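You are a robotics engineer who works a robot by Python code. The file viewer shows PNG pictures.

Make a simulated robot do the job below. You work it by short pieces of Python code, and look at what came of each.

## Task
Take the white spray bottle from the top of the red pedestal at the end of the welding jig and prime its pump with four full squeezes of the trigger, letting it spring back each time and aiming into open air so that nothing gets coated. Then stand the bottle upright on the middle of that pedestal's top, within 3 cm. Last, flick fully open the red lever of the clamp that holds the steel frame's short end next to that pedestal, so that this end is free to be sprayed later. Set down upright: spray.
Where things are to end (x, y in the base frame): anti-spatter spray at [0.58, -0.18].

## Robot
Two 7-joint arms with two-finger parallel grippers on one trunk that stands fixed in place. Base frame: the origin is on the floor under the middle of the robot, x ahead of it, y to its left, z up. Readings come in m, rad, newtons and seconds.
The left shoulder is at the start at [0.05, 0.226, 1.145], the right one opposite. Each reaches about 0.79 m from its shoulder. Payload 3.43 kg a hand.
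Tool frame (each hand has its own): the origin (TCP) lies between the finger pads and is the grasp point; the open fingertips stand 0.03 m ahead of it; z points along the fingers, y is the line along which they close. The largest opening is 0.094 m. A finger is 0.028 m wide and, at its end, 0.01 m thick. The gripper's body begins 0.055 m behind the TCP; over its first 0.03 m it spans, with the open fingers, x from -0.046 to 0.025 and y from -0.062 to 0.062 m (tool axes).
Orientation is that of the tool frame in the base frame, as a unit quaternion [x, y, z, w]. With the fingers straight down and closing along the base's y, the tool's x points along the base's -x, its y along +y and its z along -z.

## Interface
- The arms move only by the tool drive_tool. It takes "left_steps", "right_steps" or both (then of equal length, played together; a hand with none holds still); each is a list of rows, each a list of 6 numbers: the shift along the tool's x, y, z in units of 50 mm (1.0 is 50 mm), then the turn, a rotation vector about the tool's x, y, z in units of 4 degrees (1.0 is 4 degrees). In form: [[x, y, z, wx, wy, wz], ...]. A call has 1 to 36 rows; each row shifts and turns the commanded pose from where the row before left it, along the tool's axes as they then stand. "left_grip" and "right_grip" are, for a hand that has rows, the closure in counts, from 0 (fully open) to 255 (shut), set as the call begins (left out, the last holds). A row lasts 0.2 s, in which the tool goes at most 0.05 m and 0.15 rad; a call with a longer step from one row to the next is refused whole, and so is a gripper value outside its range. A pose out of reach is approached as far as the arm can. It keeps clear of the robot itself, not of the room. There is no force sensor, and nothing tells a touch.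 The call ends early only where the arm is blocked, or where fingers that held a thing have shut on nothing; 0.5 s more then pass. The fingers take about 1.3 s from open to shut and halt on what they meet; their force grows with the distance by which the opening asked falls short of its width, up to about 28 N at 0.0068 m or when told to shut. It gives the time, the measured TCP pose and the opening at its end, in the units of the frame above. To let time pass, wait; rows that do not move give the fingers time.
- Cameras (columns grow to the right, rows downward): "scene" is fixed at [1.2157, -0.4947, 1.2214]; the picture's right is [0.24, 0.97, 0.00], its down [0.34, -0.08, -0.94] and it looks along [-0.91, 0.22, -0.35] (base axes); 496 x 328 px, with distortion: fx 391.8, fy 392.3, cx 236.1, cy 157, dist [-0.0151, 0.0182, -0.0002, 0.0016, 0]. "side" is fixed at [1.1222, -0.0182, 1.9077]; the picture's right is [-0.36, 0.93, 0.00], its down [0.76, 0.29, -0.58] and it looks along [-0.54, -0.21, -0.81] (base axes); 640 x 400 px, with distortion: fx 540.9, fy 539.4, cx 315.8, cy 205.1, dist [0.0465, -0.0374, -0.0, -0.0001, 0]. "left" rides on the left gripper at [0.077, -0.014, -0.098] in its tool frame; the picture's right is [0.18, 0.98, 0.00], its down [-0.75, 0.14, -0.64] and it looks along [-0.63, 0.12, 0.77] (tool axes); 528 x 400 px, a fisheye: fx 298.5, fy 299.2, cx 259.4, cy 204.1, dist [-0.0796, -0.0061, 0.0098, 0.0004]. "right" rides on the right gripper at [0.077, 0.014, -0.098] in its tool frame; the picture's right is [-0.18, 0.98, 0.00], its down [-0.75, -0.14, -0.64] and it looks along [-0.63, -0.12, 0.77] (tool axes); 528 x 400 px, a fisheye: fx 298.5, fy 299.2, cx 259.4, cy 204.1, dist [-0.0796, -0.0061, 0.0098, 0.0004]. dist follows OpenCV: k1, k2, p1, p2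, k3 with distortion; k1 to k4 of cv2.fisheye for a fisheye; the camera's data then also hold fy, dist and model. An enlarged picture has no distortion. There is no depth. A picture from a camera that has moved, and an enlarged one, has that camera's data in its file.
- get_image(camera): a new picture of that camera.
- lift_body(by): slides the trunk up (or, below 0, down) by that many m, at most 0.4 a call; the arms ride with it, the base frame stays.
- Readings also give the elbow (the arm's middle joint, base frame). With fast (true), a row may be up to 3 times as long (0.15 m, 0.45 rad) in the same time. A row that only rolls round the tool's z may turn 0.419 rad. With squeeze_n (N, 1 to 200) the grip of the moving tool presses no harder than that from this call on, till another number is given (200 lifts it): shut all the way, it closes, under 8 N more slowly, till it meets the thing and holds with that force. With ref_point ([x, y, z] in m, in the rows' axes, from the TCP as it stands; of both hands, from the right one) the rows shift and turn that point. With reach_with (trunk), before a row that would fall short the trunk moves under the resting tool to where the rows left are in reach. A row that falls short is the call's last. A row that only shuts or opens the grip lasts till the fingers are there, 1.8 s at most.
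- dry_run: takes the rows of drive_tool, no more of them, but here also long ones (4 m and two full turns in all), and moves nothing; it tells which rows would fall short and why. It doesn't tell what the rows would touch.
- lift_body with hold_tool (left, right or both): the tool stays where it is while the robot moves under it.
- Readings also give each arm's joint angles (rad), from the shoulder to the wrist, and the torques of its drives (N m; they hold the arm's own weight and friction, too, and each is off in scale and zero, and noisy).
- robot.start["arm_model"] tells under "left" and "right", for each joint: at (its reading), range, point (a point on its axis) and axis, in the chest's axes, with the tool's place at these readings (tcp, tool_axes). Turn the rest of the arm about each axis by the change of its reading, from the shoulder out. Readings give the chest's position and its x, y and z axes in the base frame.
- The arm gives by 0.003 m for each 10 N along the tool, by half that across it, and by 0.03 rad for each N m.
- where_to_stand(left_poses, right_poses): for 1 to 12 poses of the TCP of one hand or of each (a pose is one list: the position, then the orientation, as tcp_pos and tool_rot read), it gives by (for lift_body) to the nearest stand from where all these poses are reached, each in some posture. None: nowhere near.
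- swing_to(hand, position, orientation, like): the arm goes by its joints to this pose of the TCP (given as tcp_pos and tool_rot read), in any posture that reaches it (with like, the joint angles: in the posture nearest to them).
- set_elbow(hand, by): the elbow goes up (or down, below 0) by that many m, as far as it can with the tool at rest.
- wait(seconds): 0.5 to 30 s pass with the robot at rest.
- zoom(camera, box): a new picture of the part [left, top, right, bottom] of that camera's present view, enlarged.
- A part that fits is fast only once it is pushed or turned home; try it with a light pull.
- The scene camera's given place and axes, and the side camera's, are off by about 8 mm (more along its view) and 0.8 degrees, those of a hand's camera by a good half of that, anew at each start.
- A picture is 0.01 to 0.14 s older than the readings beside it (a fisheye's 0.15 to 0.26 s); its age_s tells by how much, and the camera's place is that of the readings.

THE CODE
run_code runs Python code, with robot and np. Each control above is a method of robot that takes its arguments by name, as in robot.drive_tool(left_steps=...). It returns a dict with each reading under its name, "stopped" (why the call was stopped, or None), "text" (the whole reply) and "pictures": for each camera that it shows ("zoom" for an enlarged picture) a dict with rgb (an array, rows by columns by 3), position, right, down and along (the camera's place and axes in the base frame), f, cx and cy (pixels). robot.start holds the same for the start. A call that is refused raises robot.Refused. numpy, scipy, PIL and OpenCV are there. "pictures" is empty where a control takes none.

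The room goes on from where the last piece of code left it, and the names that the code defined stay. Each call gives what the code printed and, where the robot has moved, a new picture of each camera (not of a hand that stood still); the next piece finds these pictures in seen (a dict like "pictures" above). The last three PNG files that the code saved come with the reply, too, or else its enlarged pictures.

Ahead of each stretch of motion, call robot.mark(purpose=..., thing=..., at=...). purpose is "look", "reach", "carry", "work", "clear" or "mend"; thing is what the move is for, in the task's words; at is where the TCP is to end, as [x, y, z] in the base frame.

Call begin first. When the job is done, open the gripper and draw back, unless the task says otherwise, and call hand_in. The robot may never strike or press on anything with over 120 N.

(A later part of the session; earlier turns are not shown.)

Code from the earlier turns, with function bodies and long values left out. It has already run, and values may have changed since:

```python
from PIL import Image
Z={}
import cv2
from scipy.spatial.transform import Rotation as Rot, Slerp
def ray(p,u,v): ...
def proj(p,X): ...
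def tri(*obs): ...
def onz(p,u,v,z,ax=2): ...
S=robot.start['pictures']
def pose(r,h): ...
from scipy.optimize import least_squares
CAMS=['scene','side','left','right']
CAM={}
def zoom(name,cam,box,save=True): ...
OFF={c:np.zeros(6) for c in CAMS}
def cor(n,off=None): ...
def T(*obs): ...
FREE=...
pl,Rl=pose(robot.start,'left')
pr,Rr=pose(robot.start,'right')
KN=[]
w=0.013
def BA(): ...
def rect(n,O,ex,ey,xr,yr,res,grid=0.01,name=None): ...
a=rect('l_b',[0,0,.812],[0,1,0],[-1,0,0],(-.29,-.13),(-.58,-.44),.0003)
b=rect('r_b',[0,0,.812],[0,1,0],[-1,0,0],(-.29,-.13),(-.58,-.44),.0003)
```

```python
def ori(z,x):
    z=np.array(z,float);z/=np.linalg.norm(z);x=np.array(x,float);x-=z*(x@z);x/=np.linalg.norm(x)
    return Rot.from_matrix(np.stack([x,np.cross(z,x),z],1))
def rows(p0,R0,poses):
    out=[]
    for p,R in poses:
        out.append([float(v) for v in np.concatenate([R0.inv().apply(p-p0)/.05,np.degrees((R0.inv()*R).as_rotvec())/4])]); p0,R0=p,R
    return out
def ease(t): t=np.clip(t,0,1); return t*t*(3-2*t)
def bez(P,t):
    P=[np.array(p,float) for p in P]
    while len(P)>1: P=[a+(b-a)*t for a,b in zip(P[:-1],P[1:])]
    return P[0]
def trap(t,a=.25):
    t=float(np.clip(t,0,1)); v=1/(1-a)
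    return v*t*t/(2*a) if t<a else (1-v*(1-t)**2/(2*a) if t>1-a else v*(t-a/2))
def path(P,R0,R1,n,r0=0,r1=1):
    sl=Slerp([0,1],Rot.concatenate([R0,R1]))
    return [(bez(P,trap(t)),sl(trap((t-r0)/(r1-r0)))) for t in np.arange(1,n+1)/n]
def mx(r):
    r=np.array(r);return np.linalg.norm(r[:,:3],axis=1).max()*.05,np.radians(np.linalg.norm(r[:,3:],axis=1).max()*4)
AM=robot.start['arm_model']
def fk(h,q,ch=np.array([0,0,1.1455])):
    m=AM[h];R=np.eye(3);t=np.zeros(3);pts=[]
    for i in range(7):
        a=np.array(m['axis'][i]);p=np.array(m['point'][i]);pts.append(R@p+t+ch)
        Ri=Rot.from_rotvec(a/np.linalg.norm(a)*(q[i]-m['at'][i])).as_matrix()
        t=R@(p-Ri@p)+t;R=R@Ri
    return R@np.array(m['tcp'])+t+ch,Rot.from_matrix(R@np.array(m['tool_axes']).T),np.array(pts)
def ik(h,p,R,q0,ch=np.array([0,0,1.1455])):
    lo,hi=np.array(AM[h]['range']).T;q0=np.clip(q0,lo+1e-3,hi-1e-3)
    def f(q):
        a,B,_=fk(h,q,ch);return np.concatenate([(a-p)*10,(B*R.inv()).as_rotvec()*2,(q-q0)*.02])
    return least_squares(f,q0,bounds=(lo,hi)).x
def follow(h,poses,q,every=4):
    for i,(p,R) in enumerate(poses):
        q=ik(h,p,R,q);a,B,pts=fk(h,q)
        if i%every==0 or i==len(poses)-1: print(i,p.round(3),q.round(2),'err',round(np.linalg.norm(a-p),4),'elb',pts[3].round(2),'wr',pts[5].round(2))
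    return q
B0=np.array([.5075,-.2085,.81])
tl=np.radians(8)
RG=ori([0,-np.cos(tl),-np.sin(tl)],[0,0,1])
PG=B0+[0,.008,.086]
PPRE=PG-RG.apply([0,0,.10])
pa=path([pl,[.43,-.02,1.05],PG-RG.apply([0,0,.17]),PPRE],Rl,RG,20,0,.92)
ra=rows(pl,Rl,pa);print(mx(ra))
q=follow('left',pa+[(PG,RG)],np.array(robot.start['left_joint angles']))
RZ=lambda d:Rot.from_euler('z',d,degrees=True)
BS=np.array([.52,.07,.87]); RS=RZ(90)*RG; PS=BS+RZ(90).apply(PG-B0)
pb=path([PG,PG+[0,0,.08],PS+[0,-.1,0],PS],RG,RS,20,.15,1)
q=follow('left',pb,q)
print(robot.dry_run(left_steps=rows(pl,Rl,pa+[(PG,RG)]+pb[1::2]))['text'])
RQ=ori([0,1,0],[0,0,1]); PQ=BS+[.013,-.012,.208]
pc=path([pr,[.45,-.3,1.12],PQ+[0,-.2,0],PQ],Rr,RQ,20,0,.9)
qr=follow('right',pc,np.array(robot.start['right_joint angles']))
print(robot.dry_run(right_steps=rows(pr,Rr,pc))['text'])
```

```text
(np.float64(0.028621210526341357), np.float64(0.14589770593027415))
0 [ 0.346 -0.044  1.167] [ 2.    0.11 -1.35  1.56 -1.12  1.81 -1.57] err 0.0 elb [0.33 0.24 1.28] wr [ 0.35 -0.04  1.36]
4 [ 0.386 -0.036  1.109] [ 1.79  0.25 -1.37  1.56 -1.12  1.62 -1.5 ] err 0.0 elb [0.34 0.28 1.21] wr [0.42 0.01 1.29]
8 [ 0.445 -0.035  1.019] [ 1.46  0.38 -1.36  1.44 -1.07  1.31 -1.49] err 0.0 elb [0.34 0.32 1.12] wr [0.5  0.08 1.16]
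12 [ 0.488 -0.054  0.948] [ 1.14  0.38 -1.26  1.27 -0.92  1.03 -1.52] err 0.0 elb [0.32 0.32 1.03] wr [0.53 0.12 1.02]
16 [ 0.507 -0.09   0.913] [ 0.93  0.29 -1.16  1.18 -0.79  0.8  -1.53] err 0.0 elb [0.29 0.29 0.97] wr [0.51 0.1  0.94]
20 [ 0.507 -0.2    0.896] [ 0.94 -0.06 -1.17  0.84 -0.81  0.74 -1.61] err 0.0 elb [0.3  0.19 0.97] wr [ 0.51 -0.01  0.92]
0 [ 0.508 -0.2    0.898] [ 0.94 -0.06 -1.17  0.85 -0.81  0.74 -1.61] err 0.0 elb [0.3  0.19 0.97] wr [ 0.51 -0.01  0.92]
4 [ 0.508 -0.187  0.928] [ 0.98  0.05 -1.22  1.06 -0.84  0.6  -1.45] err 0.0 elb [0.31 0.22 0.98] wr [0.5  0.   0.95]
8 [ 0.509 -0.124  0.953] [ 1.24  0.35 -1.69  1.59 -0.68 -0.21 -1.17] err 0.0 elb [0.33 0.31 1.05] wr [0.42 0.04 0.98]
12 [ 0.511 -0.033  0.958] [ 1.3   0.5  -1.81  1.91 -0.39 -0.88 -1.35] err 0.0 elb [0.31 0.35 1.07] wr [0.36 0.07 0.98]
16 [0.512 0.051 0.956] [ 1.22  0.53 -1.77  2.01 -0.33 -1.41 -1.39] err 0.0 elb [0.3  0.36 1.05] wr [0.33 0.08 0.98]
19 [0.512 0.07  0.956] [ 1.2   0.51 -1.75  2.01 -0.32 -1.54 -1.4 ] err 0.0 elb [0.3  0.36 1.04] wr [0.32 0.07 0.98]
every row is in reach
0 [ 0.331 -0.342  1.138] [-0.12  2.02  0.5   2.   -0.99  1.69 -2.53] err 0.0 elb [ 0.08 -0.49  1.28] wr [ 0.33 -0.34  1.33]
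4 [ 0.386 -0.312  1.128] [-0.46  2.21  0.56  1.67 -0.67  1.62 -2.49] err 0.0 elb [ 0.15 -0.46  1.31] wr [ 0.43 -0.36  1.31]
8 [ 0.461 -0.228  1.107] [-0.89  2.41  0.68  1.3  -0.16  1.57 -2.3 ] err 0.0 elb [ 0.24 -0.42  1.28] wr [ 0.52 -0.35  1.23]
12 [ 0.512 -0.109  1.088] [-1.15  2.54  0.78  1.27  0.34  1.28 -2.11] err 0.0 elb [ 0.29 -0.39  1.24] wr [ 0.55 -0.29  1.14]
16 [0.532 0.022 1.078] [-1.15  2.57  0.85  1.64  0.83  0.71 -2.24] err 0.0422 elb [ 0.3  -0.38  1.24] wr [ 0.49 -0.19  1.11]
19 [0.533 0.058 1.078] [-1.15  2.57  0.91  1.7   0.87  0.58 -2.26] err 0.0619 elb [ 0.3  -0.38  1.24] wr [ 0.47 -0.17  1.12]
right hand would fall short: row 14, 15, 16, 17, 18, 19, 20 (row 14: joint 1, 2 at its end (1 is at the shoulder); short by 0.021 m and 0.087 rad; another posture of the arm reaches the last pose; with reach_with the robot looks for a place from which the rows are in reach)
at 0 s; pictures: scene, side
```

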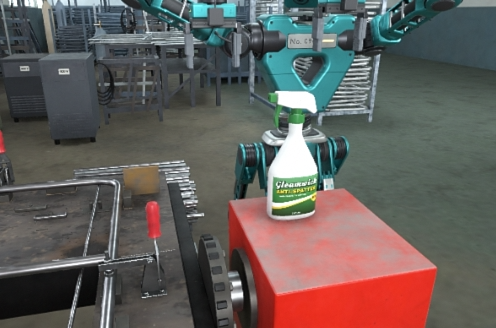

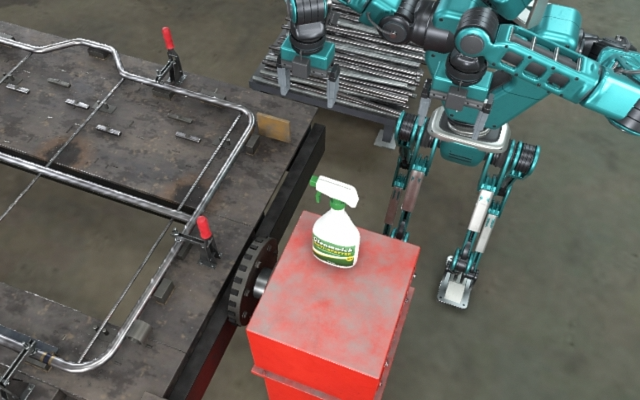

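```python
qr0=np.array(robot.start['right_joint angles'])
for seed in ([1.3,.3,-1.5,1.3,-.3,.5,-1.3],[1.0,.4,-1.1,1.3,-.3,.5,-1.3],[1.0,.4,-1.9,1.3,-.3,.5,-1.3],[1.6,.4,-1.5,1.3,-.3,.5,-1.3]):
    q1=ik('right',PQ+[0,-.08,0],RQ,np.array(seed));print(q1.round(2),fk('right',q1)[2][3])
    for t in np.linspace(0,1,7):
        a,B,pts=fk('right',qr0+(q1-qr0)*t);print('   ',a.round(2),B.apply([0,0,1]).round(2),pts[3].round(2))
```

```text
[ 1.28  0.63 -1.32  1.37 -0.26  0.86 -1.54] [ 0.2974 -0.389   1.076 ]
    [ 0.33 -0.34  1.14] [ 0.  0. -1.] [ 0.08 -0.5   1.28]
    [ 0.35 -0.35  1.12] [ 0.08  0.42 -0.9 ] [ 0.06 -0.52  1.22]
    [ 0.38 -0.34  1.09] [ 0.15  0.74 -0.65] [ 0.07 -0.53  1.15]
    [ 0.43 -0.3   1.08] [ 0.17  0.92 -0.35] [ 0.11 -0.52  1.09]
    [ 0.48 -0.23  1.07] [ 0.13  0.99 -0.1 ] [ 0.17 -0.49  1.05]
    [ 0.52 -0.13  1.08] [0.07 1.   0.02] [ 0.24 -0.45  1.05]
    [ 0.53 -0.02  1.08] [ 0.  1. -0.] [ 0.3  -0.39  1.08]
[ 1.17  0.6  -1.14  1.37 -0.46  0.9  -1.42] [ 0.2936 -0.3818  1.0509]
    [ 0.33 -0.34  1.14] [ 0.  0. -1.] [ 0.08 -0.5   1.28]
    [ 0.35 -0.36  1.12] [ 0.09  0.4  -0.91] [ 0.06 -0.52  1.22]
    [ 0.39 -0.35  1.09] [ 0.18  0.71 -0.68] [ 0.07 -0.53  1.14]
    [ 0.43 -0.31  1.07] [ 0.21  0.89 -0.4 ] [ 0.11 -0.52  1.08]
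    [ 0.48 -0.24  1.06] [ 0.17  0.97 -0.16] [ 0.17 -0.49  1.04]
    [ 0.52 -0.14  1.07] [ 0.09  1.   -0.02] [ 0.23 -0.44  1.03]
    [ 0.53 -0.02  1.08] [0. 1. 0.] [ 0.29 -0.38  1.05]
[ 1.32  0.64 -1.4   1.37 -0.19  0.85 -1.59] [ 0.2988 -0.3907  1.0861]
    [ 0.33 -0.34  1.14] [ 0.  0. -1.] [ 0.08 -0.5   1.28]
    [ 0.35 -0.35  1.12] [ 0.07  0.43 -0.9 ] [ 0.06 -0.52  1.22]
    [ 0.38 -0.34  1.09] [ 0.14  0.76 -0.63] [ 0.07 -0.53  1.15]
    [ 0.43 -0.3   1.08] [ 0.16  0.93 -0.32] [ 0.11 -0.52  1.09]
    [ 0.48 -0.22  1.08] [ 0.12  0.99 -0.08] [ 0.17 -0.49  1.06]
    [ 0.51 -0.13  1.08] [0.06 1.   0.03] [ 0.24 -0.45  1.06]
    [ 0.53 -0.02  1.08] [ 0.  1. -0.] [ 0.3  -0.39  1.09]
[ 1.32  0.64 -1.39  1.37 -0.2   0.85 -1.58] [ 0.2986 -0.3905  1.0848]
    [ 0.33 -0.34  1.14] [ 0.  0. -1.] [ 0.08 -0.5   1.28]
    [ 0.35 -0.35  1.12] [ 0.07  0.43 -0.9 ] [ 0.06 -0.52  1.22]
    [ 0.38 -0.34  1.09] [ 0.14  0.76 -0.64] [ 0.07 -0.53  1.15]
    [ 0.43 -0.3   1.08] [ 0.16  0.93 -0.33] [ 0.11 -0.52  1.09]
    [ 0.48 -0.22  1.08] [ 0.12  0.99 -0.08] [ 0.17 -0.49  1.06]
    [ 0.51 -0.13  1.08] [0.06 1.   0.03] [ 0.24 -0.45  1.05]
    [ 0.53 -0.02  1.08] [ 0.  1. -0.] [ 0.3  -0.39  1.08]
at 0 s; pictures: none, as the robot has not moved
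```

```python
CMD={'left':(pl,Rl),'right':(pr,Rr)}
LAST=robot.start
def go(h,poses,grip=None,**kw):
    global LAST
    a={h+'_steps':rows(*CMD[h],poses)}
    if grip is not None: a[h+'_grip']=int(grip)
    r=robot.drive_tool(**a,**kw); LAST=r; CMD[h]=poses[-1]
    p,R=pose(r,h)
    print('t',r['time_s'],'stopped',r['stopped'],p,'err',p-poses[-1][0],(R*poses[-1][1].inv()).as_rotvec(),'w',r[h+'_gripper_width'])
    return r
robot.mark(purpose='reach',thing='white spray bottle',at=PG.tolist())
r=go('left',pa);print(r['text'])
```

```text
t 4.2 stopped None [ 0.5083 -0.1018  0.9106] err [ 0.0008 -0.0003  0.0007] [ 0.0055 -0.0011  0.0009] w 0.0938
time_s: 4.2
left_tcp_pos: [0.5083, -0.1018, 0.9106]
left_tool_rot: [-0.535, 0.535, -0.463, -0.462]
left_gripper_width: 0.0938
left_joint angles: [0.941, 0.264, -1.19, 1.166, -0.754, 0.759, -1.534]
left_joint torques: [14.73, -1.04, 3.92, 3.91, 0.72, 0.09, -0.35]
left_elbow: [0.2943, 0.2866, 0.972]
right_tcp_pos: [0.3288, -0.3426, 1.1386]
right_tool_rot: [0.001, 1.0, 0.0, 0.0]
right_gripper_width: 0.0942
right_joint angles: [-0.103, 2.025, 0.499, 2.004, -0.998, 1.696, -2.531]
right_joint torques: [5.32, 8.59, 5.01, -2.23, -0.01, 0.07, 0.01]
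right_elbow: [0.0815, -0.4967, 1.2811]
left joints allow a turn about the tool's z of: [1.571, -5.411]
trunk travel left (down, up): [-0.173, 0.094]
chest position: [-0.0007, 0.0, 1.1405]
chest axes: [[1.0, 0.0, 0.0], [0.0, 1.0, 0.0001], [0.0, -0.0001, 1.0]]
at 4 s; pictures: scene, left, side
```

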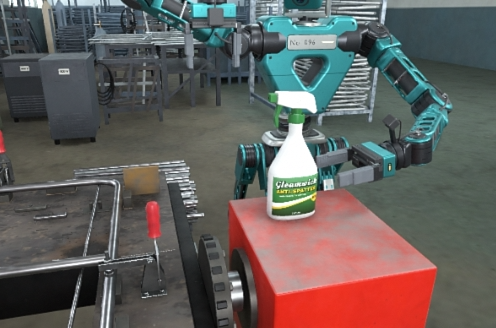

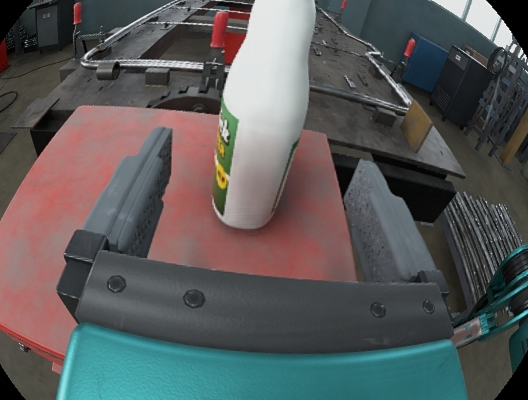

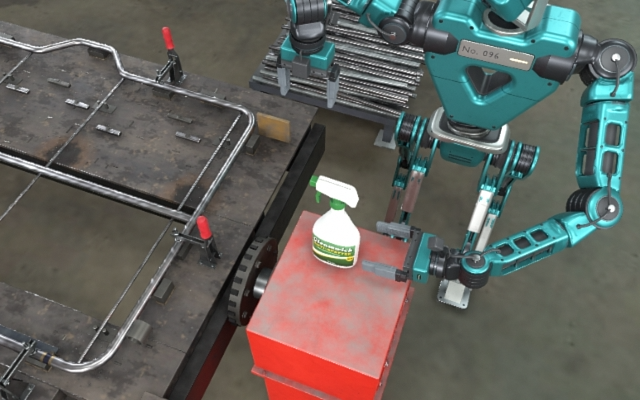

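```python
def keep(tag):
    for c in seen:
        if c in CAMS: Z[tag+c]=seen[c]; CAM[tag+c]=c
keep('1')
rect('1left',[0,-.2085,0],[-1,0,0],[0,0,1],(-.58,-.44),(.79,1.0),.0004,name='a')
zoom('sc_lh','scene',[300,100,450,210]);
```

```text
at 4 s; pictures: a.png, sc_lh.png
```

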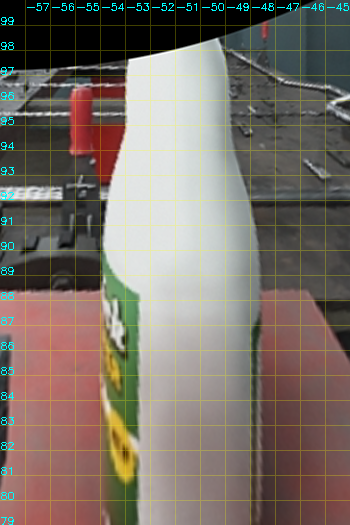

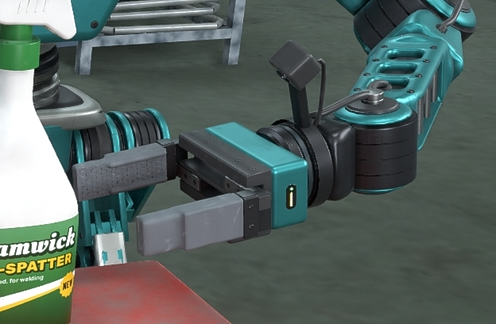

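```python
PG=B0+[-.0005,.008,.084]
robot.mark(purpose='reach',thing='white spray bottle',at=PG.tolist())
r=go('left',path([CMD['left'][0],PG],RG,RG,7))
tq0=np.array(r['left_joint torques'])
r=go('left',[(PG,RG)],grip=255);print(r['text'])
```

```text
t 6.1 stopped None [ 0.5076 -0.201   0.8954] err [ 0.0006 -0.0005  0.0014] [ 0.0035 -0.0031  0.0008] w 0.0938
t 7.3 stopped None [ 0.5096 -0.2008  0.8946] err [ 0.0026 -0.0003  0.0006] [-0.0045  0.0012 -0.0029] w 0.0601
time_s: 7.3
left_tcp_pos: [0.5096, -0.2008, 0.8946]
left_tool_rot: [-0.532, 0.533, -0.464, -0.466]
left_gripper_width: 0.0601
left_joint angles: [0.955, -0.059, -1.187, 0.84, -0.777, 0.738, -1.62]
left_joint torques: [13.95, -3.32, 3.3, 4.52, 0.83, 0.2, -0.42]
left_elbow: [0.3024, 0.1903, 0.9738]
right_tcp_pos: [0.3288, -0.3425, 1.1387]
right_tool_rot: [0.001, 1.0, 0.0, 0.0]
right_gripper_width: 0.0942
right_joint angles: [-0.103, 2.025, 0.499, 2.004, -0.998, 1.696, -2.531]
right_joint torques: [5.23, 8.73, 5.06, -2.15, 0.02, 0.05, -0.01]
right_elbow: [0.0815, -0.4967, 1.2811]
left joints allow a turn about the tool's z of: [1.396, -5.236]
trunk travel left (down, up): [-0.173, 0.094]
chest position: [-0.0007, 0.0001, 1.1405]
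chest axes: [[1.0, 0.0, 0.0], [0.0, 1.0, 0.0], [0.0, 0.0, 1.0]]
at 7 s; pictures: scene, left, side
```

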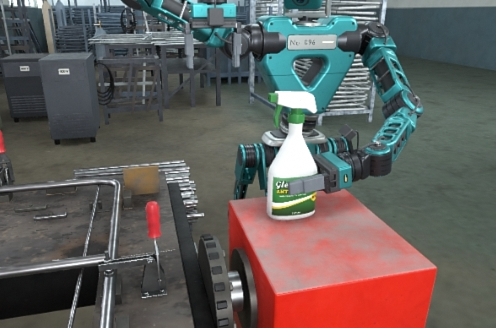

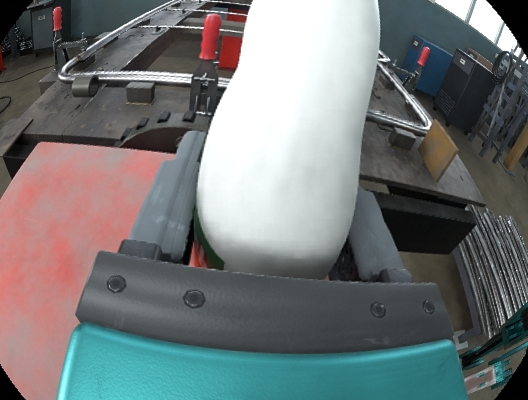

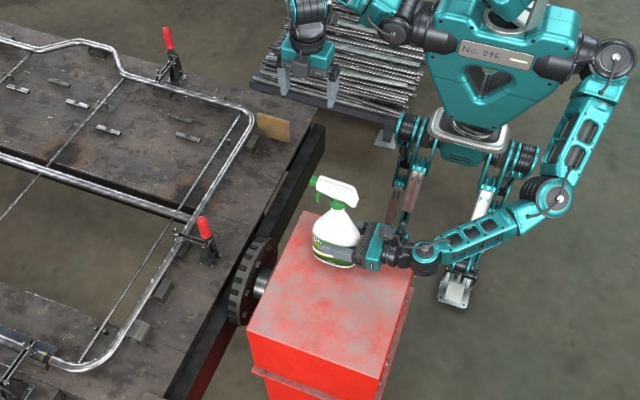

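```python
keep('2')
pg,Rg=pose(r,'left')
zoom('sc_g','scene',[262,85,322,145],False);zoom('sd_g','side',[300,168,366,222],False);zoom('sc_gb','scene',[230,80,370,230],False)
BS=np.array([.50,.08,.87]); RS=RZ(90)*RG; PS=BS+RZ(90).apply(PG-B0)
pb=path([PG,PG+[0,0,.09],PS+[0,-.14,0],PS],RG,RS,20,.12,1)
print(mx(rows(PG,RG,pb)))
robot.mark(purpose='carry',thing='white spray bottle',at=PS.tolist())
r=go('left',pb);print(r['text'])
```

```text
(np.float64(0.0269129669768162), np.float64(0.11899972172688643))
t 11.6 stopped None [0.4935 0.0793 0.9544] err [ 0.0015 -0.0002  0.0004] [-0.0032 -0.0024 -0.0054] w 0.0601
time_s: 11.6
left_tcp_pos: [0.4935, 0.0793, 0.9544]
left_tool_rot: [0.754, -0.001, 0.657, 0.003]
left_gripper_width: 0.0601
left_joint angles: [1.297, 0.527, -1.888, 2.084, -0.291, -1.609, -1.299]
left_joint torques: [14.74, 0.5, 6.87, 3.02, -2.55, -0.61, -0.28]
left_elbow: [0.3125, 0.3636, 1.0663]
right_tcp_pos: [0.3304, -0.3418, 1.1385]
right_tool_rot: [0.001, 1.0, 0.0, 0.0]
right_gripper_width: 0.0942
right_joint angles: [-0.105, 2.019, 0.496, 2.011, -1.005, 1.691, -2.529]
right_joint torques: [5.61, 8.95, 4.82, -2.22, -0.02, 0.04, 0.02]
right_elbow: [0.0815, -0.4922, 1.2821]
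left joints allow a turn about the tool's z of: [2.443, -5.061]
trunk travel left (down, up): [-0.173, 0.094]
chest position: [0.0012, 0.0012, 1.146]
chest axes: [[1.0, 0.0, -0.0007], [0.0, 1.0, -0.0001], [0.0007, 0.0001, 1.0]]
at 12 s; pictures: scene, left, side, 033_zoom.png, 034_zoom.png, 035_zoom.png
```

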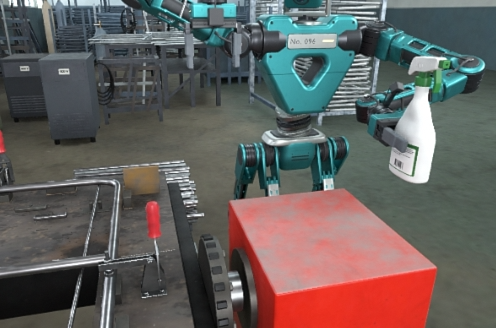

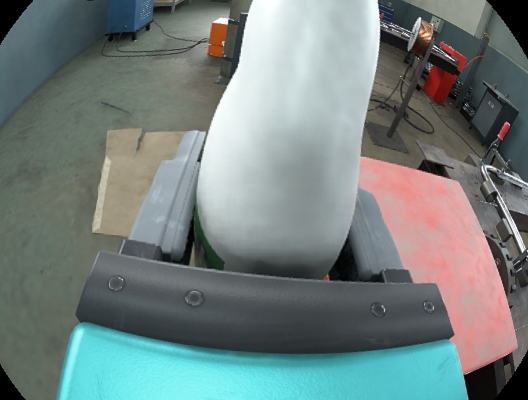

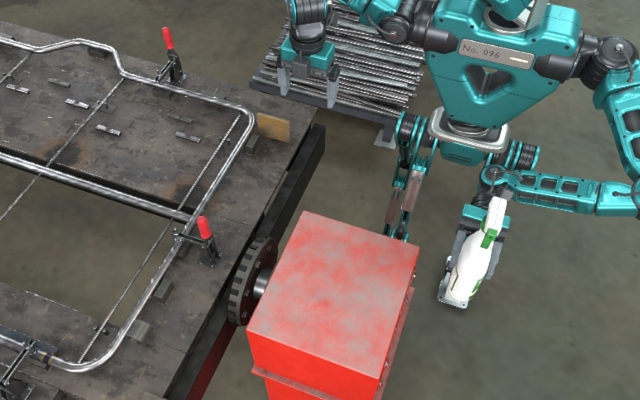

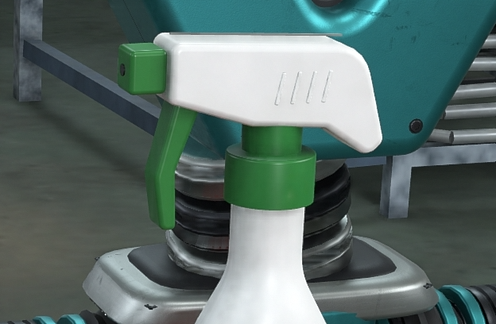

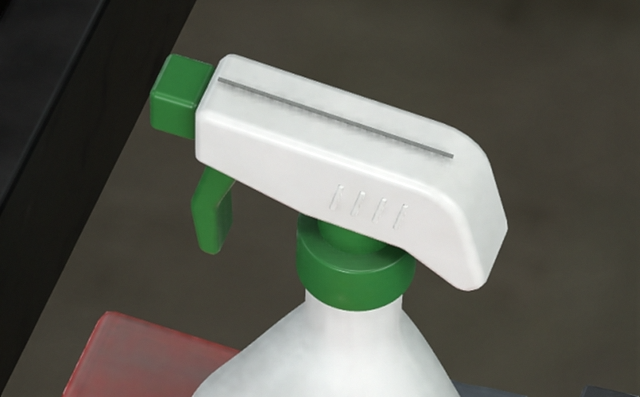

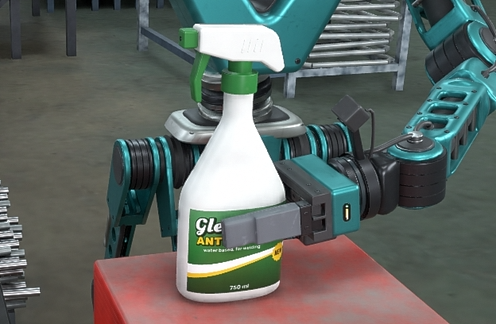

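```python
keep('3')
def bottle(r):
    p,R=pose(r,'left');D=R*Rg.inv()
    return lambda X:p+D.apply(np.array(X)-pg)
bt=bottle(LAST)
print('trig tip',bt([.5075,-.2485,1.011]),'collar',bt([.5075,-.2075,1.027]))
PQ=bt([.5075-.012,-.2075-.0135,1.012]);print(PQ)
PQ0=PQ+[0,-.085,0]
q1=ik('right',PQ0,RQ,np.array([1.17,.6,-1.14,1.37,-.46,.9,-1.42]));print(q1)
robot.mark(purpose='reach',thing='trigger of the spray bottle',at=PQ.tolist())
r=robot.swing_to(hand='right',position=PQ0.tolist(),orientation=RQ.as_quat().tolist(),like=q1.tolist());LAST=r
CMD['right']=(PQ0,RQ);print(r['text'])
zoom('sc_q','scene',[385,45,465,115]);zoom('sd_q','side',[410,180,530,260]);
```

```text
trig tip [0.5414 0.0773 1.0707] collar [0.5005 0.0774 1.0868]
[0.5139 0.0654 1.0718]
[ 1.1348  0.6401 -1.1425  1.472  -0.4636  0.8404 -1.4186]
time_s: 15.5
left_tcp_pos: [0.4938, 0.0791, 0.9545]
left_tool_rot: [0.756, 0.001, 0.655, 0.001]
left_gripper_width: 0.0601
left_joint angles: [1.295, 0.524, -1.883, 2.08, -0.284, -1.616, -1.3]
left_joint torques: [15.68, 0.55, 7.33, 2.74, -2.47, -0.51, -0.36]
left_elbow: [0.3112, 0.3619, 1.0649]
right_tcp_pos: [0.514, -0.0189, 1.0714]
right_tool_rot: [-0.499, -0.5, -0.499, 0.501]
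right_gripper_width: 0.0942
right_joint angles: [1.417, 0.686, -1.576, 1.471, 0.009, 0.787, -1.733]
right_joint torques: [12.66, 1.46, 7.2, 1.73, 0.58, 0.13, -0.04]
right_elbow: [0.2949, -0.4012, 1.1067]
trunk travel left (down, up): [-0.173, 0.094]
chest position: [0.0011, 0.0012, 1.1459]
chest axes: [[1.0, 0.0, -0.0006], [0.0, 1.0, -0.0001], [0.0006, 0.0001, 1.0]]
at 16 s; pictures: scene, right, side, sc_q.png, sd_q.png
```

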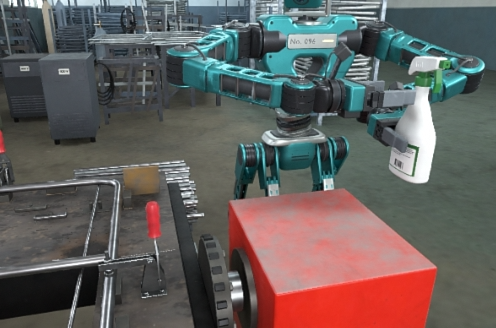

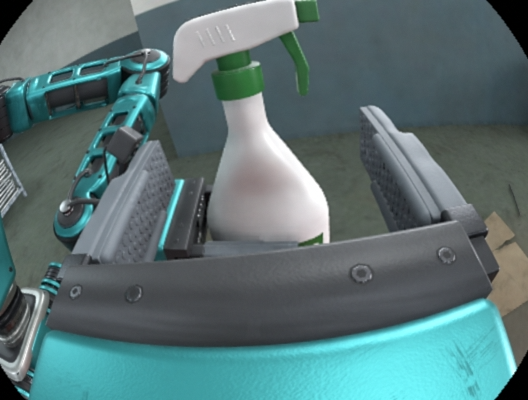

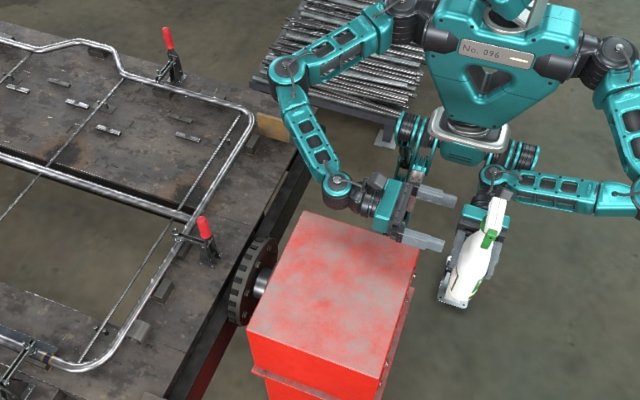

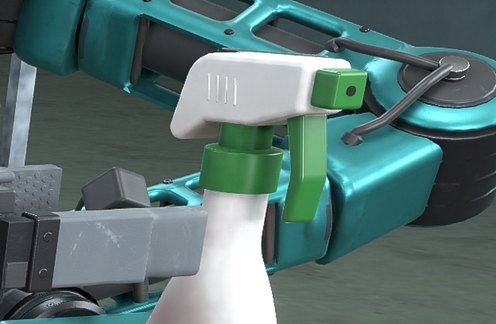

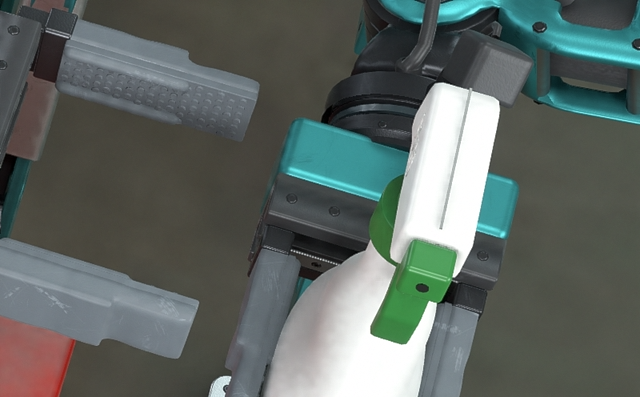

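```python
keep('4')
zoom('r_q','right',[160,0,340,135],False)
bt=bottle(LAST)
print('pred trig tip',bt([.5075,-.2485,1.011]),'collar',bt([.5075,-.2075,1.027]),'nozzle',bt([.5075,-.2655,1.0698]))
print('nozzle',T(('sc_q',351,91),('sd_q',422,288)))
print('trig tip front',T(('sc_q',301,221),('sd_q',389,339),('4right',306,94)))
print('front finger tip top',T(('sc_q',205,208),('sd_q',198,301)),'back finger tip top inner',T(('sc_q',62,167),('sd_q',255,100)))
print(pose(LAST,'right')[0]+pose(LAST,'right')[1].apply([[.0135,.048,.03],[.0135,-.047,.03]]))
rect('r_q',[0,.079,0],[1,0,0],[0,0,1],(.44,.58),(1.03,1.15),.0002,name='a');
```

```text
pred trig tip [0.5424 0.0773 1.0705] collar [0.5015 0.0772 1.0868] nozzle [0.5599 0.0775 1.1292]
nozzle (array([0.5584, 0.0801, 1.1275]), array([0.0016, 0.0016]))
trig tip front (array([0.5446, 0.0794, 1.0704]), array([0.0012, 0.0022, 0.0013]))
front finger tip top (array([0.5623, 0.0126, 1.0831]), array([0.0033, 0.0033])) back finger tip top inner (array([0.4654, 0.0109, 1.0842]), array([0.0013, 0.0013]))
[[0.5619 0.0112 1.0849]
 [0.4669 0.0109 1.085 ]]
at 16 s; pictures: a.png
```

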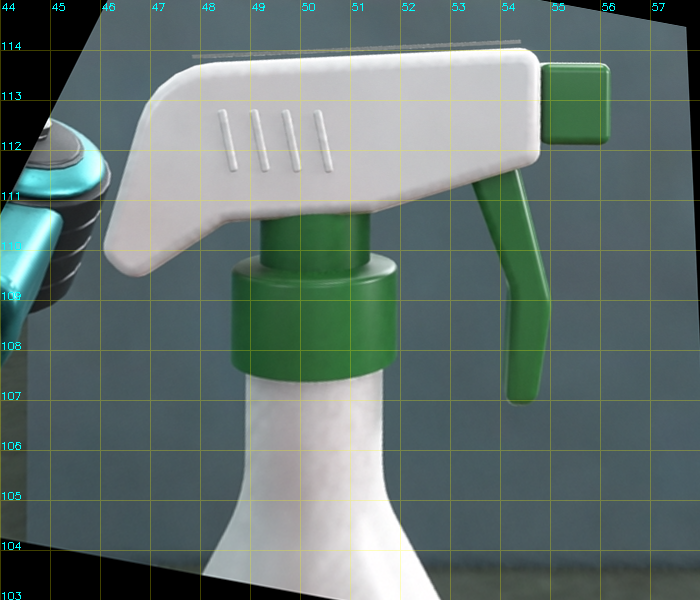

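```python
PQ=np.array([.5168,.067,1.0715])
cnt=lambda w:round((.094-w)/.094*255)
robot.mark(purpose='reach',thing='trigger of the spray bottle',at=PQ.tolist())
r=go('right',path([PQ0,PQ],RQ,RQ,7),grip=cnt(.073));print(r['text'])
zoom('sc_q1','scene',[385,45,465,115]);zoom('sd_q1','side',[440,180,540,260]);zoom('r_q1','right',[130,0,390,220]);
```

```text
t 17.4 stopped None [0.5153 0.0661 1.0727] err [-0.0015 -0.0009  0.0012] [0.002 0.    0.002] w 0.0731
time_s: 17.4
left_tcp_pos: [0.4939, 0.0792, 0.9546]
left_tool_rot: [0.756, 0.001, 0.655, 0.001]
left_gripper_width: 0.0601
left_joint angles: [1.295, 0.522, -1.883, 2.08, -0.284, -1.616, -1.3]
left_joint torques: [15.1, 0.02, 7.02, 2.35, -2.54, -0.46, -0.3]
left_elbow: [0.3112, 0.3619, 1.0649]
right_tcp_pos: [0.5153, 0.0661, 1.0727]
right_tool_rot: [-0.499, -0.5, -0.5, 0.501]
right_gripper_width: 0.0731
right_joint angles: [1.417, 0.473, -1.574, 1.4, 0.009, 0.646, -1.735]
right_joint torques: [13.36, 0.89, 7.03, 1.42, 0.56, 0.18, 0.02]
right_elbow: [0.3289, -0.3468, 1.1021]
right joints allow a turn about the tool's z of: [5.411, -1.92]
trunk travel left (down, up): [-0.173, 0.094]
chest position: [0.0006, -0.0001, 1.1461]
chest axes: [[1.0, 0.0, -0.0007], [0.0, 1.0, -0.0001], [0.0007, 0.0001, 1.0]]
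at 17 s; pictures: scene, right, side, sc_q1.png, sd_q1.png, r_q1.png
```

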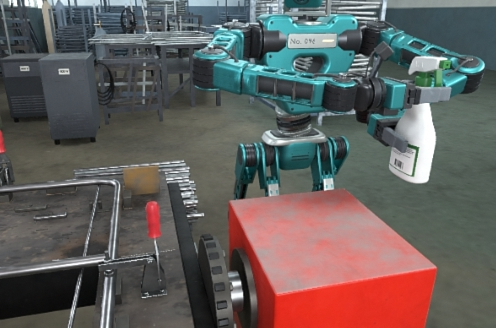

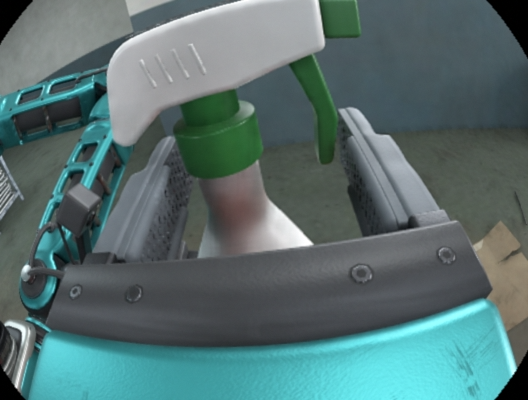

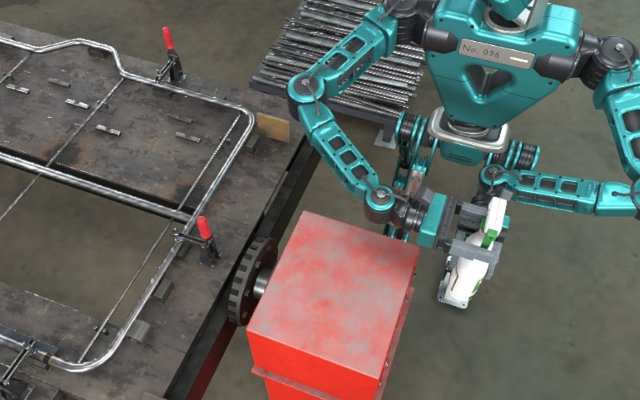

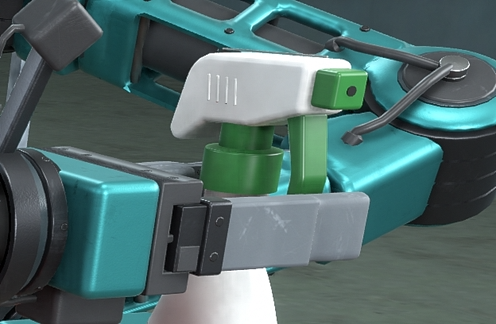

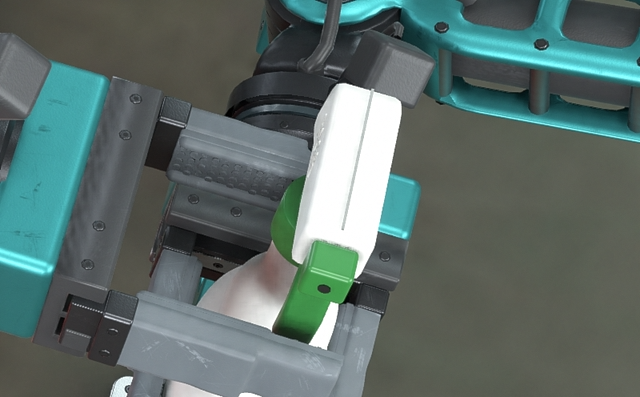

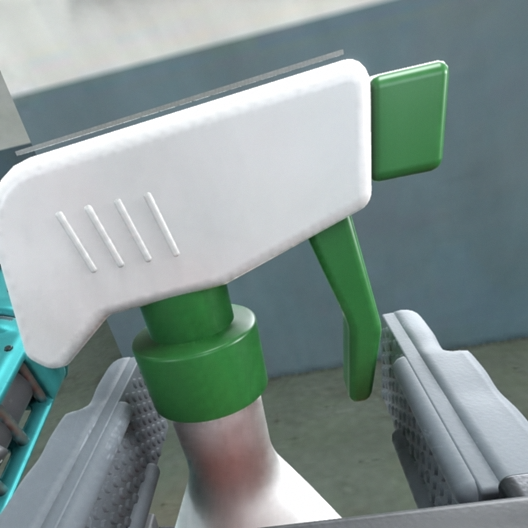

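```python
keep('5')
a=rect('5right',[0,.079,0],[1,0,0],[0,0,1],(.45,.57),(1.04,1.15),.0002)
PA=np.array([.5168,.067,1.0695]); PB=np.array([.5103,.067,1.0695])
robot.mark(purpose='work',thing='trigger of the spray bottle: squeeze 1 of 4',at=PB.tolist())
r=go('right',[(PA,RQ),((PA+PB)/2,RQ),(PB,RQ),(PB,RQ),(PB,RQ)],grip=255);print(r['text'])
zoom('r_s1','right',[100,0,390,220],False)
b=rect('r_s1',[0,.079,0],[1,0,0],[0,0,1],(.45,.57),(1.04,1.15),.0002)
Image.fromarray(np.hstack([a,b])).save('a.png')
zoom('sc_s1','scene',[385,45,465,115]);
```

```text
t 18.6 stopped None [0.5109 0.0679 1.0694] err [ 0.0006  0.0009 -0.0001] [-0.002  0.008 -0.002] w 0.0488
time_s: 18.6
left_tcp_pos: [0.4952, 0.0788, 0.955]
left_tool_rot: [0.754, 0.004, 0.656, -0.001]
left_gripper_width: 0.0601
left_joint angles: [1.293, 0.522, -1.883, 2.077, -0.288, -1.616, -1.299]
left_joint torques: [14.2, -0.57, 6.18, 2.86, -1.9, -0.35, -0.41]
left_elbow: [0.3112, 0.3619, 1.0649]
right_tcp_pos: [0.5109, 0.0679, 1.0694]
right_tool_rot: [0.503, 0.498, 0.498, -0.501]
right_gripper_width: 0.0488
right_joint angles: [1.41, 0.485, -1.574, 1.431, 0.005, 0.623, -1.731]
right_joint torques: [14.93, 0.88, 8.13, 0.72, 0.63, 0.01, -0.21]
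right_elbow: [0.3254, -0.352, 1.1007]
right joints allow a turn about the tool's z of: [5.411, -1.92]
trunk travel left (down, up): [-0.173, 0.094]
chest position: [0.0006, -0.0001, 1.1461]
chest axes: [[1.0, 0.0, -0.0007], [0.0, 1.0, -0.0001], [0.0007, 0.0001, 1.0]]
at 19 s; pictures: scene, right, side, a.png, sc_s1.png
```

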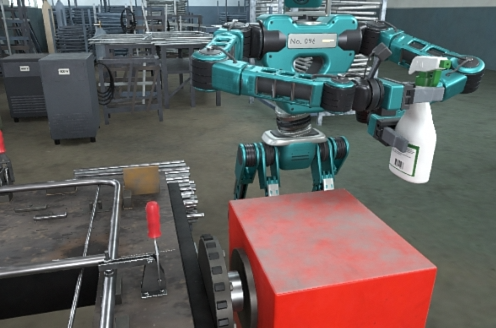

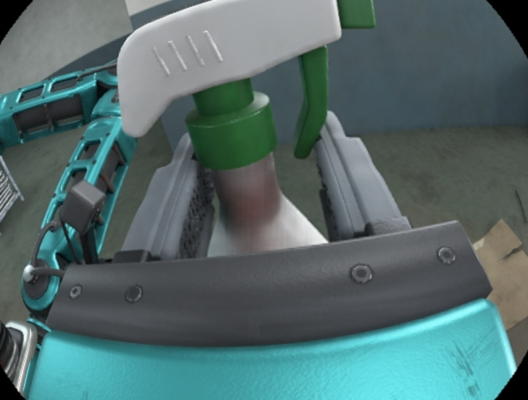

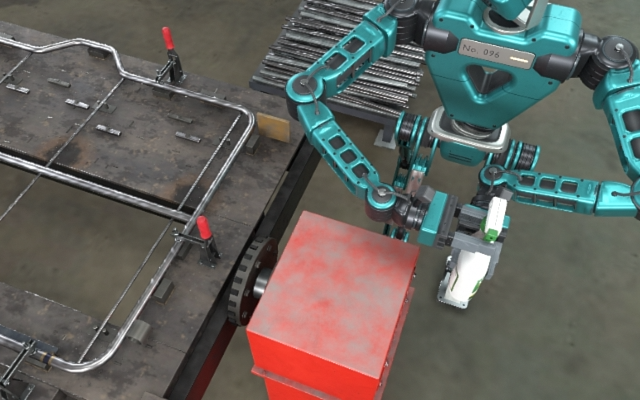

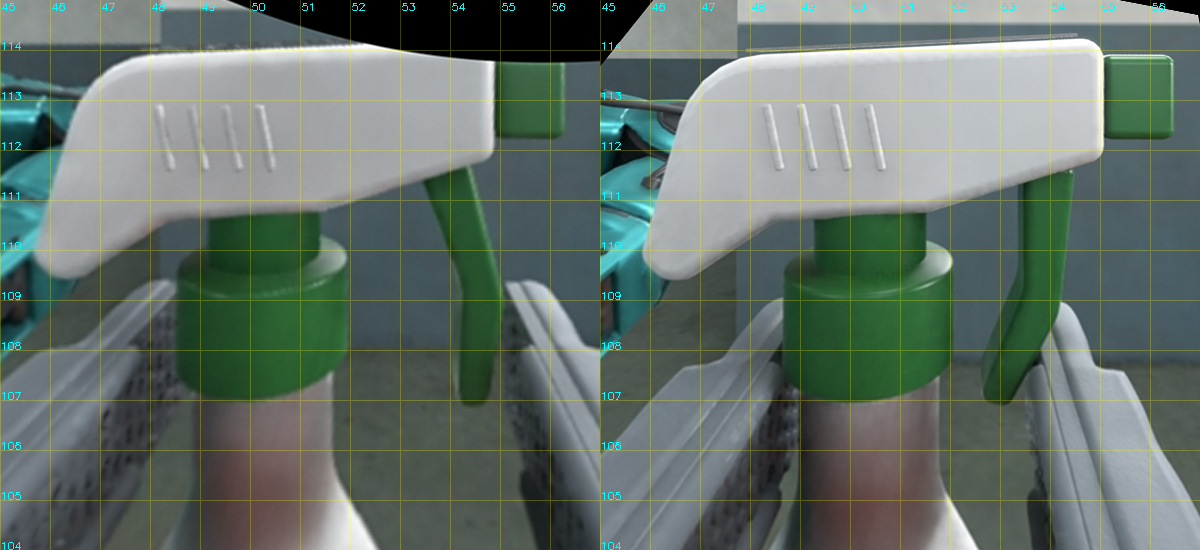

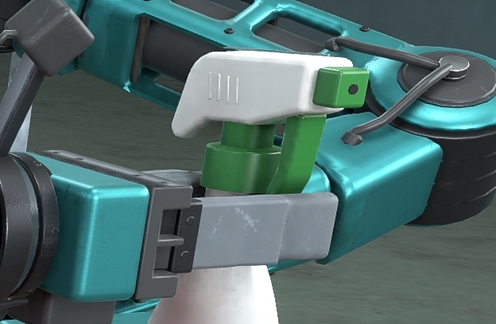

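```python
def rect0(n,O,ex,ey,xr,yr,res):
    p=cor(n)
    xs=np.arange(xr[0],xr[1],res); ys=np.arange(yr[1],yr[0],-res)
    X,Y=np.meshgrid(xs,ys)
    P=np.array(O)+X.reshape(-1,1)*np.array(ex)+Y.reshape(-1,1)*np.array(ey)
    Q=P-p['position']; uv=np.stack([Q@p['right'],Q@p['down']],1)/(Q@p['along'])[:,None]*p['f']+[p['cx'],p['cy']]
    uv=uv.reshape(X.shape+(2,)).astype(np.float32)
    return cv2.remap(p['rgb'],uv[...,0],uv[...,1],cv2.INTER_LINEAR),xs,ys
def trig(n):
    im,xs,zs=rect0(n,[0,.079,0],[1,0,0],[0,0,1],(.47,.57),(1.06,1.145),.0001)
    im=im.astype(int);g=(im[...,1]-np.maximum(im[...,0],im[...,2]))>10
    P=[]
    for i,z in enumerate(zs):
        if 1.098<z<1.111:
            j=np.where(g[i]&(xs>.524))[0]
            if len(j)>20:P.append((z,xs[j].mean()))
    P=np.array(P);k=np.polyfit(P[:,0],P[:,1],1)
    tip=xs[np.where(g[(zs>1.072)&(zs<1.075)]&(xs>.521))[1]].mean()
    i=np.argmin(abs(zs-1.091));col=xs[np.where(g[i]&(xs<.525))[0]]
    return 'angle %.1f tip-collar %.4f collar %.4f'%(-np.degrees(np.arctan(k[0])),tip-col.mean(),col.mean())
rr=robot.zoom(camera='right',box=[100,0,390,220]);Z['r_s1b']=rr['pictures']['zoom'];CAM['r_s1b']='right';print(rr['text'])
for n in ['r_q1','r_s1','r_s1b']: print(n,trig(n))
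```

```text
1.22 times; it has an f, cx and cy of its own
r_q1 angle 17.1 tip-collar 0.0405 collar 0.5025
r_s1 angle -4.4 tip-collar 0.0265 collar 0.5037
r_s1b angle -4.2 tip-collar 0.0265 collar 0.5037
at 19 s; pictures: 052_zoom.png
```

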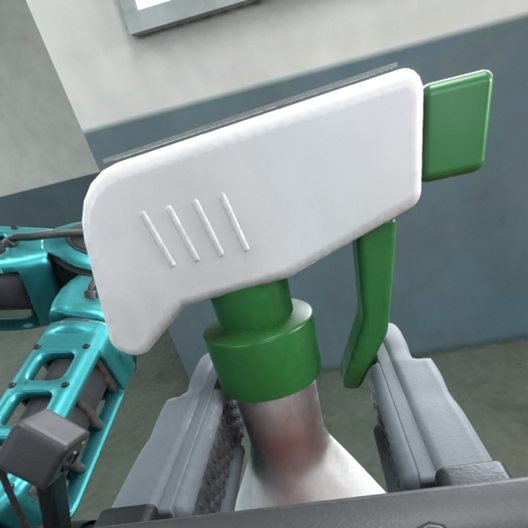

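```python
r=go('right',[(PB,RQ),(PB,RQ)],grip=255,squeeze_n=18)
zoom('r_s1c','right',[100,0,390,220],False);print(trig('r_s1c'))
```

```text
t 19.1 stopped None [0.5111 0.0679 1.0694] err [ 0.0008  0.0009 -0.0001] [-0.002  0.008 -0.002] w 0.0489
angle -4.4 tip-collar 0.0265 collar 0.5039
at 19 s; pictures: scene, right, side, 054_zoom.png
```

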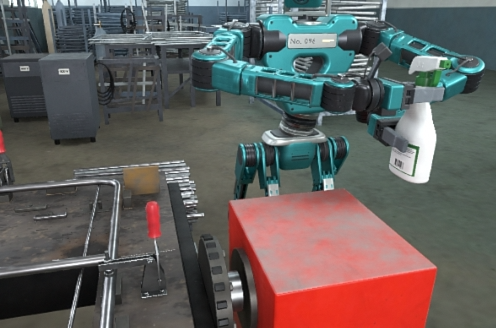

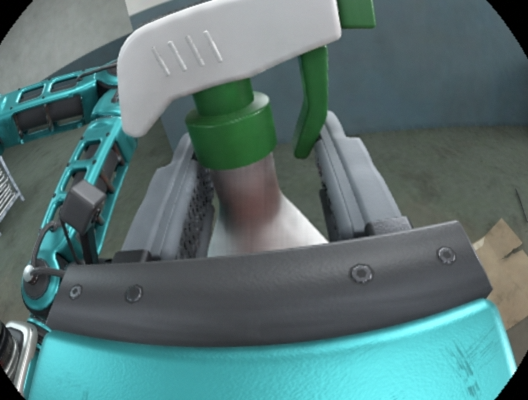

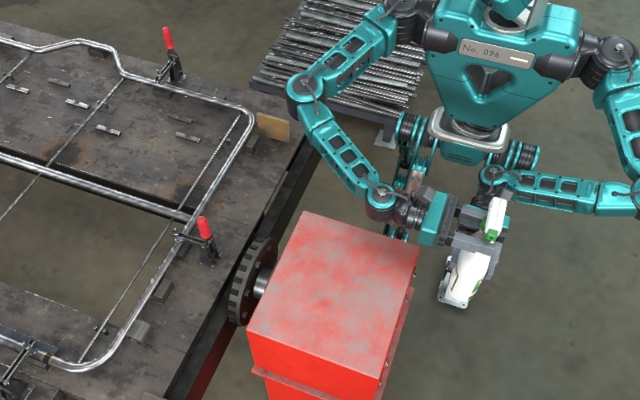

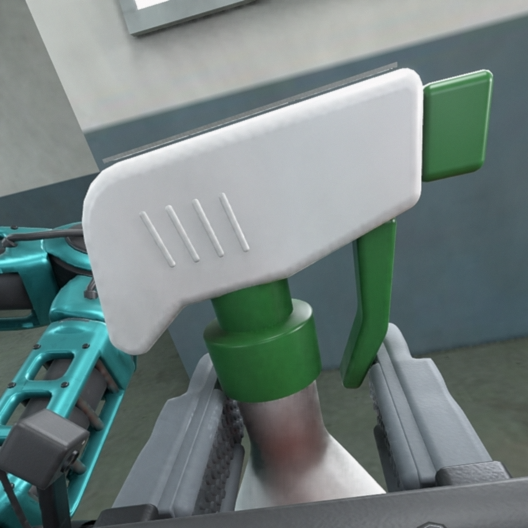

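```python
robot.mark(purpose='work',thing='trigger of the spray bottle: let it spring back',at=PA.tolist())
r=go('right',[((PA+PB)/2,RQ),(PA,RQ),(PA,RQ),(PA,RQ)],grip=cnt(.071),squeeze_n=200)
zoom('r_o1','right',[100,0,390,220],False);print(trig('r_o1'),r['left_tcp_pos'])
```

```text
t 20.0 stopped None [0.5168 0.066  1.0709] err [ 0.     -0.001   0.0014] [ 0.004 -0.004  0.   ] w 0.0708
angle 17.6 tip-collar 0.0422 collar 0.5010 [0.4935, 0.0796, 0.955]
at 20 s; pictures: scene, right, side, 057_zoom.png
```

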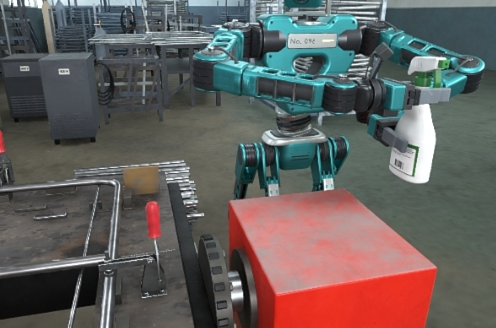

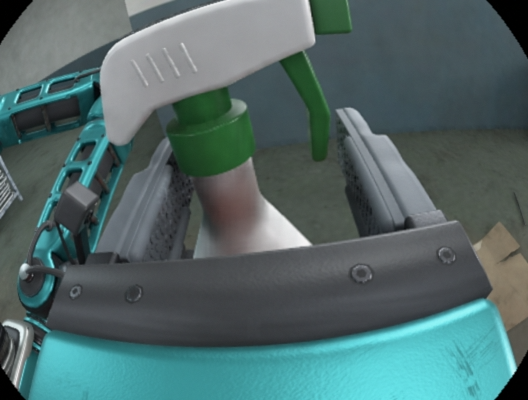

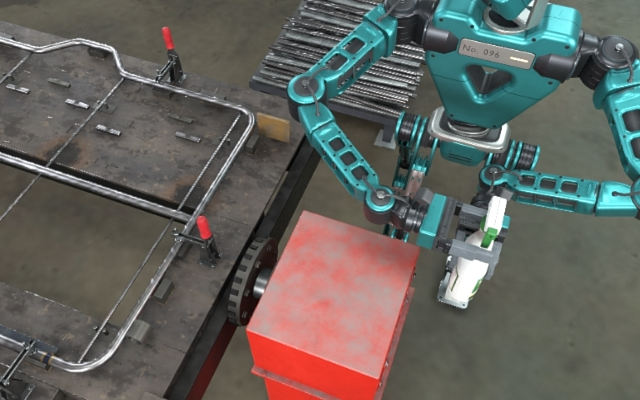

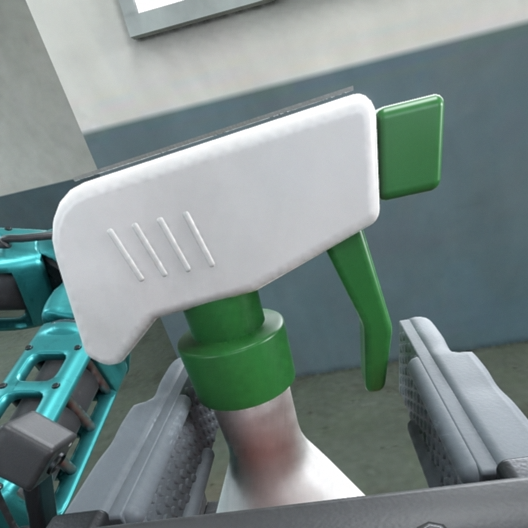

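```python
PA=np.array([.5163,.067,1.0665]); PB=np.array([.5093,.067,1.0665])
def squeeze(k):
    robot.mark(purpose='work',thing='trigger of the spray bottle: squeeze %d of 4'%k,at=PB.tolist())
    r=go('right',[(PA*.8+PB*.2,RQ),(PA*.3+PB*.7,RQ),(PB,RQ),(PB,RQ),(PB,RQ)],grip=255)
    zoom('r_s%d'%k,'right',[100,0,390,220],False);print('squeezed',k,trig('r_s%d'%k),r['left_tcp_pos'])
    return r
def release(k):
    robot.mark(purpose='work',thing='trigger of the spray bottle: let it spring back',at=PA.tolist())
    r=go('right',[((PA+PB)/2,RQ),(PA,RQ),(PA,RQ),(PA,RQ)],grip=cnt(.071))
    zoom('r_o%d'%k,'right',[100,0,390,220],False);print('released',k,trig('r_o%d'%k),r['left_tcp_pos'])
    return r
r=squeeze(2)
```

```text
t 21.3 stopped None [0.5095 0.068  1.0661] err [ 0.0002  0.001  -0.0004] [ 0.004  0.006 -0.006] w 0.0474
squeezed 2 angle -4.5 tip-collar 0.0268 collar 0.5022 [0.494, 0.0798, 0.9549]
at 21 s; pictures: scene, right, side, 060_zoom.png
```

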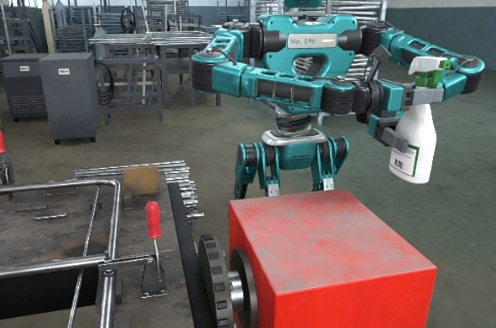

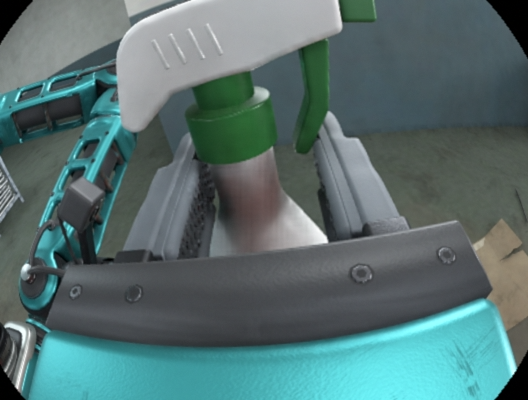

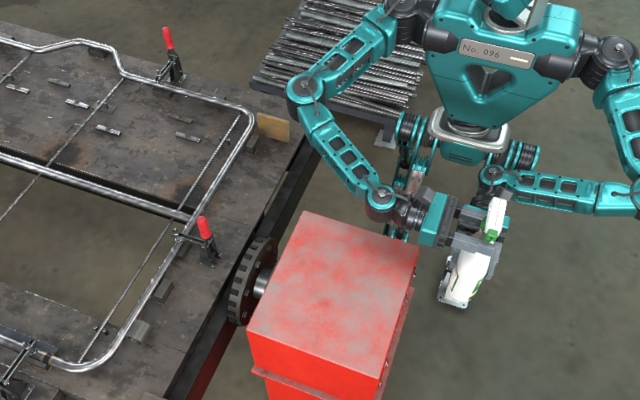

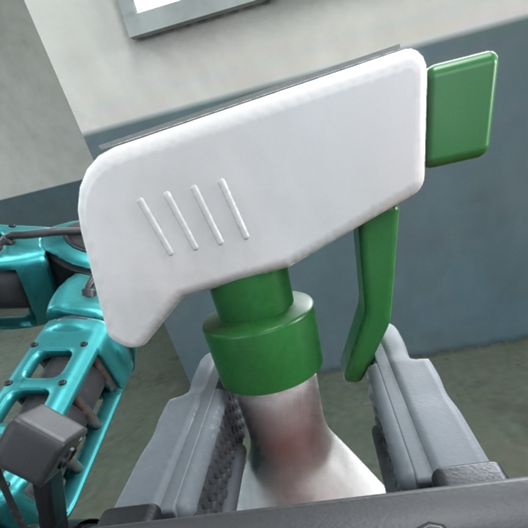

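```python
r=release(2); r=squeeze(3); r=release(3)
```

```text
t 22.1 stopped None [0.5162 0.067  1.0659] err [-0.0001  0.     -0.0006] [0.002 0.    0.002] w 0.0714
released 2 angle 17.4 tip-collar 0.0422 collar 0.5017 [0.4934, 0.0795, 0.9549]
t 24.1 stopped None [0.5089 0.066  1.0665] err [-0.0004 -0.001   0.    ] [-0.002  0.006  0.004] w 0.0474
squeezed 3 angle -4.3 tip-collar 0.0269 collar 0.5027 [0.4939, 0.0796, 0.9554]
t 25.2 stopped None [0.5157 0.067  1.0672] err [-0.0006  0.      0.0007] [-0.006 -0.002  0.   ] w 0.0711
released 3 angle 17.4 tip-collar 0.0421 collar 0.5008 [0.4934, 0.0796, 0.9548]
at 25 s; pictures: scene, right, side, 063_zoom.png, 065_zoom.png, 067_zoom.png
```

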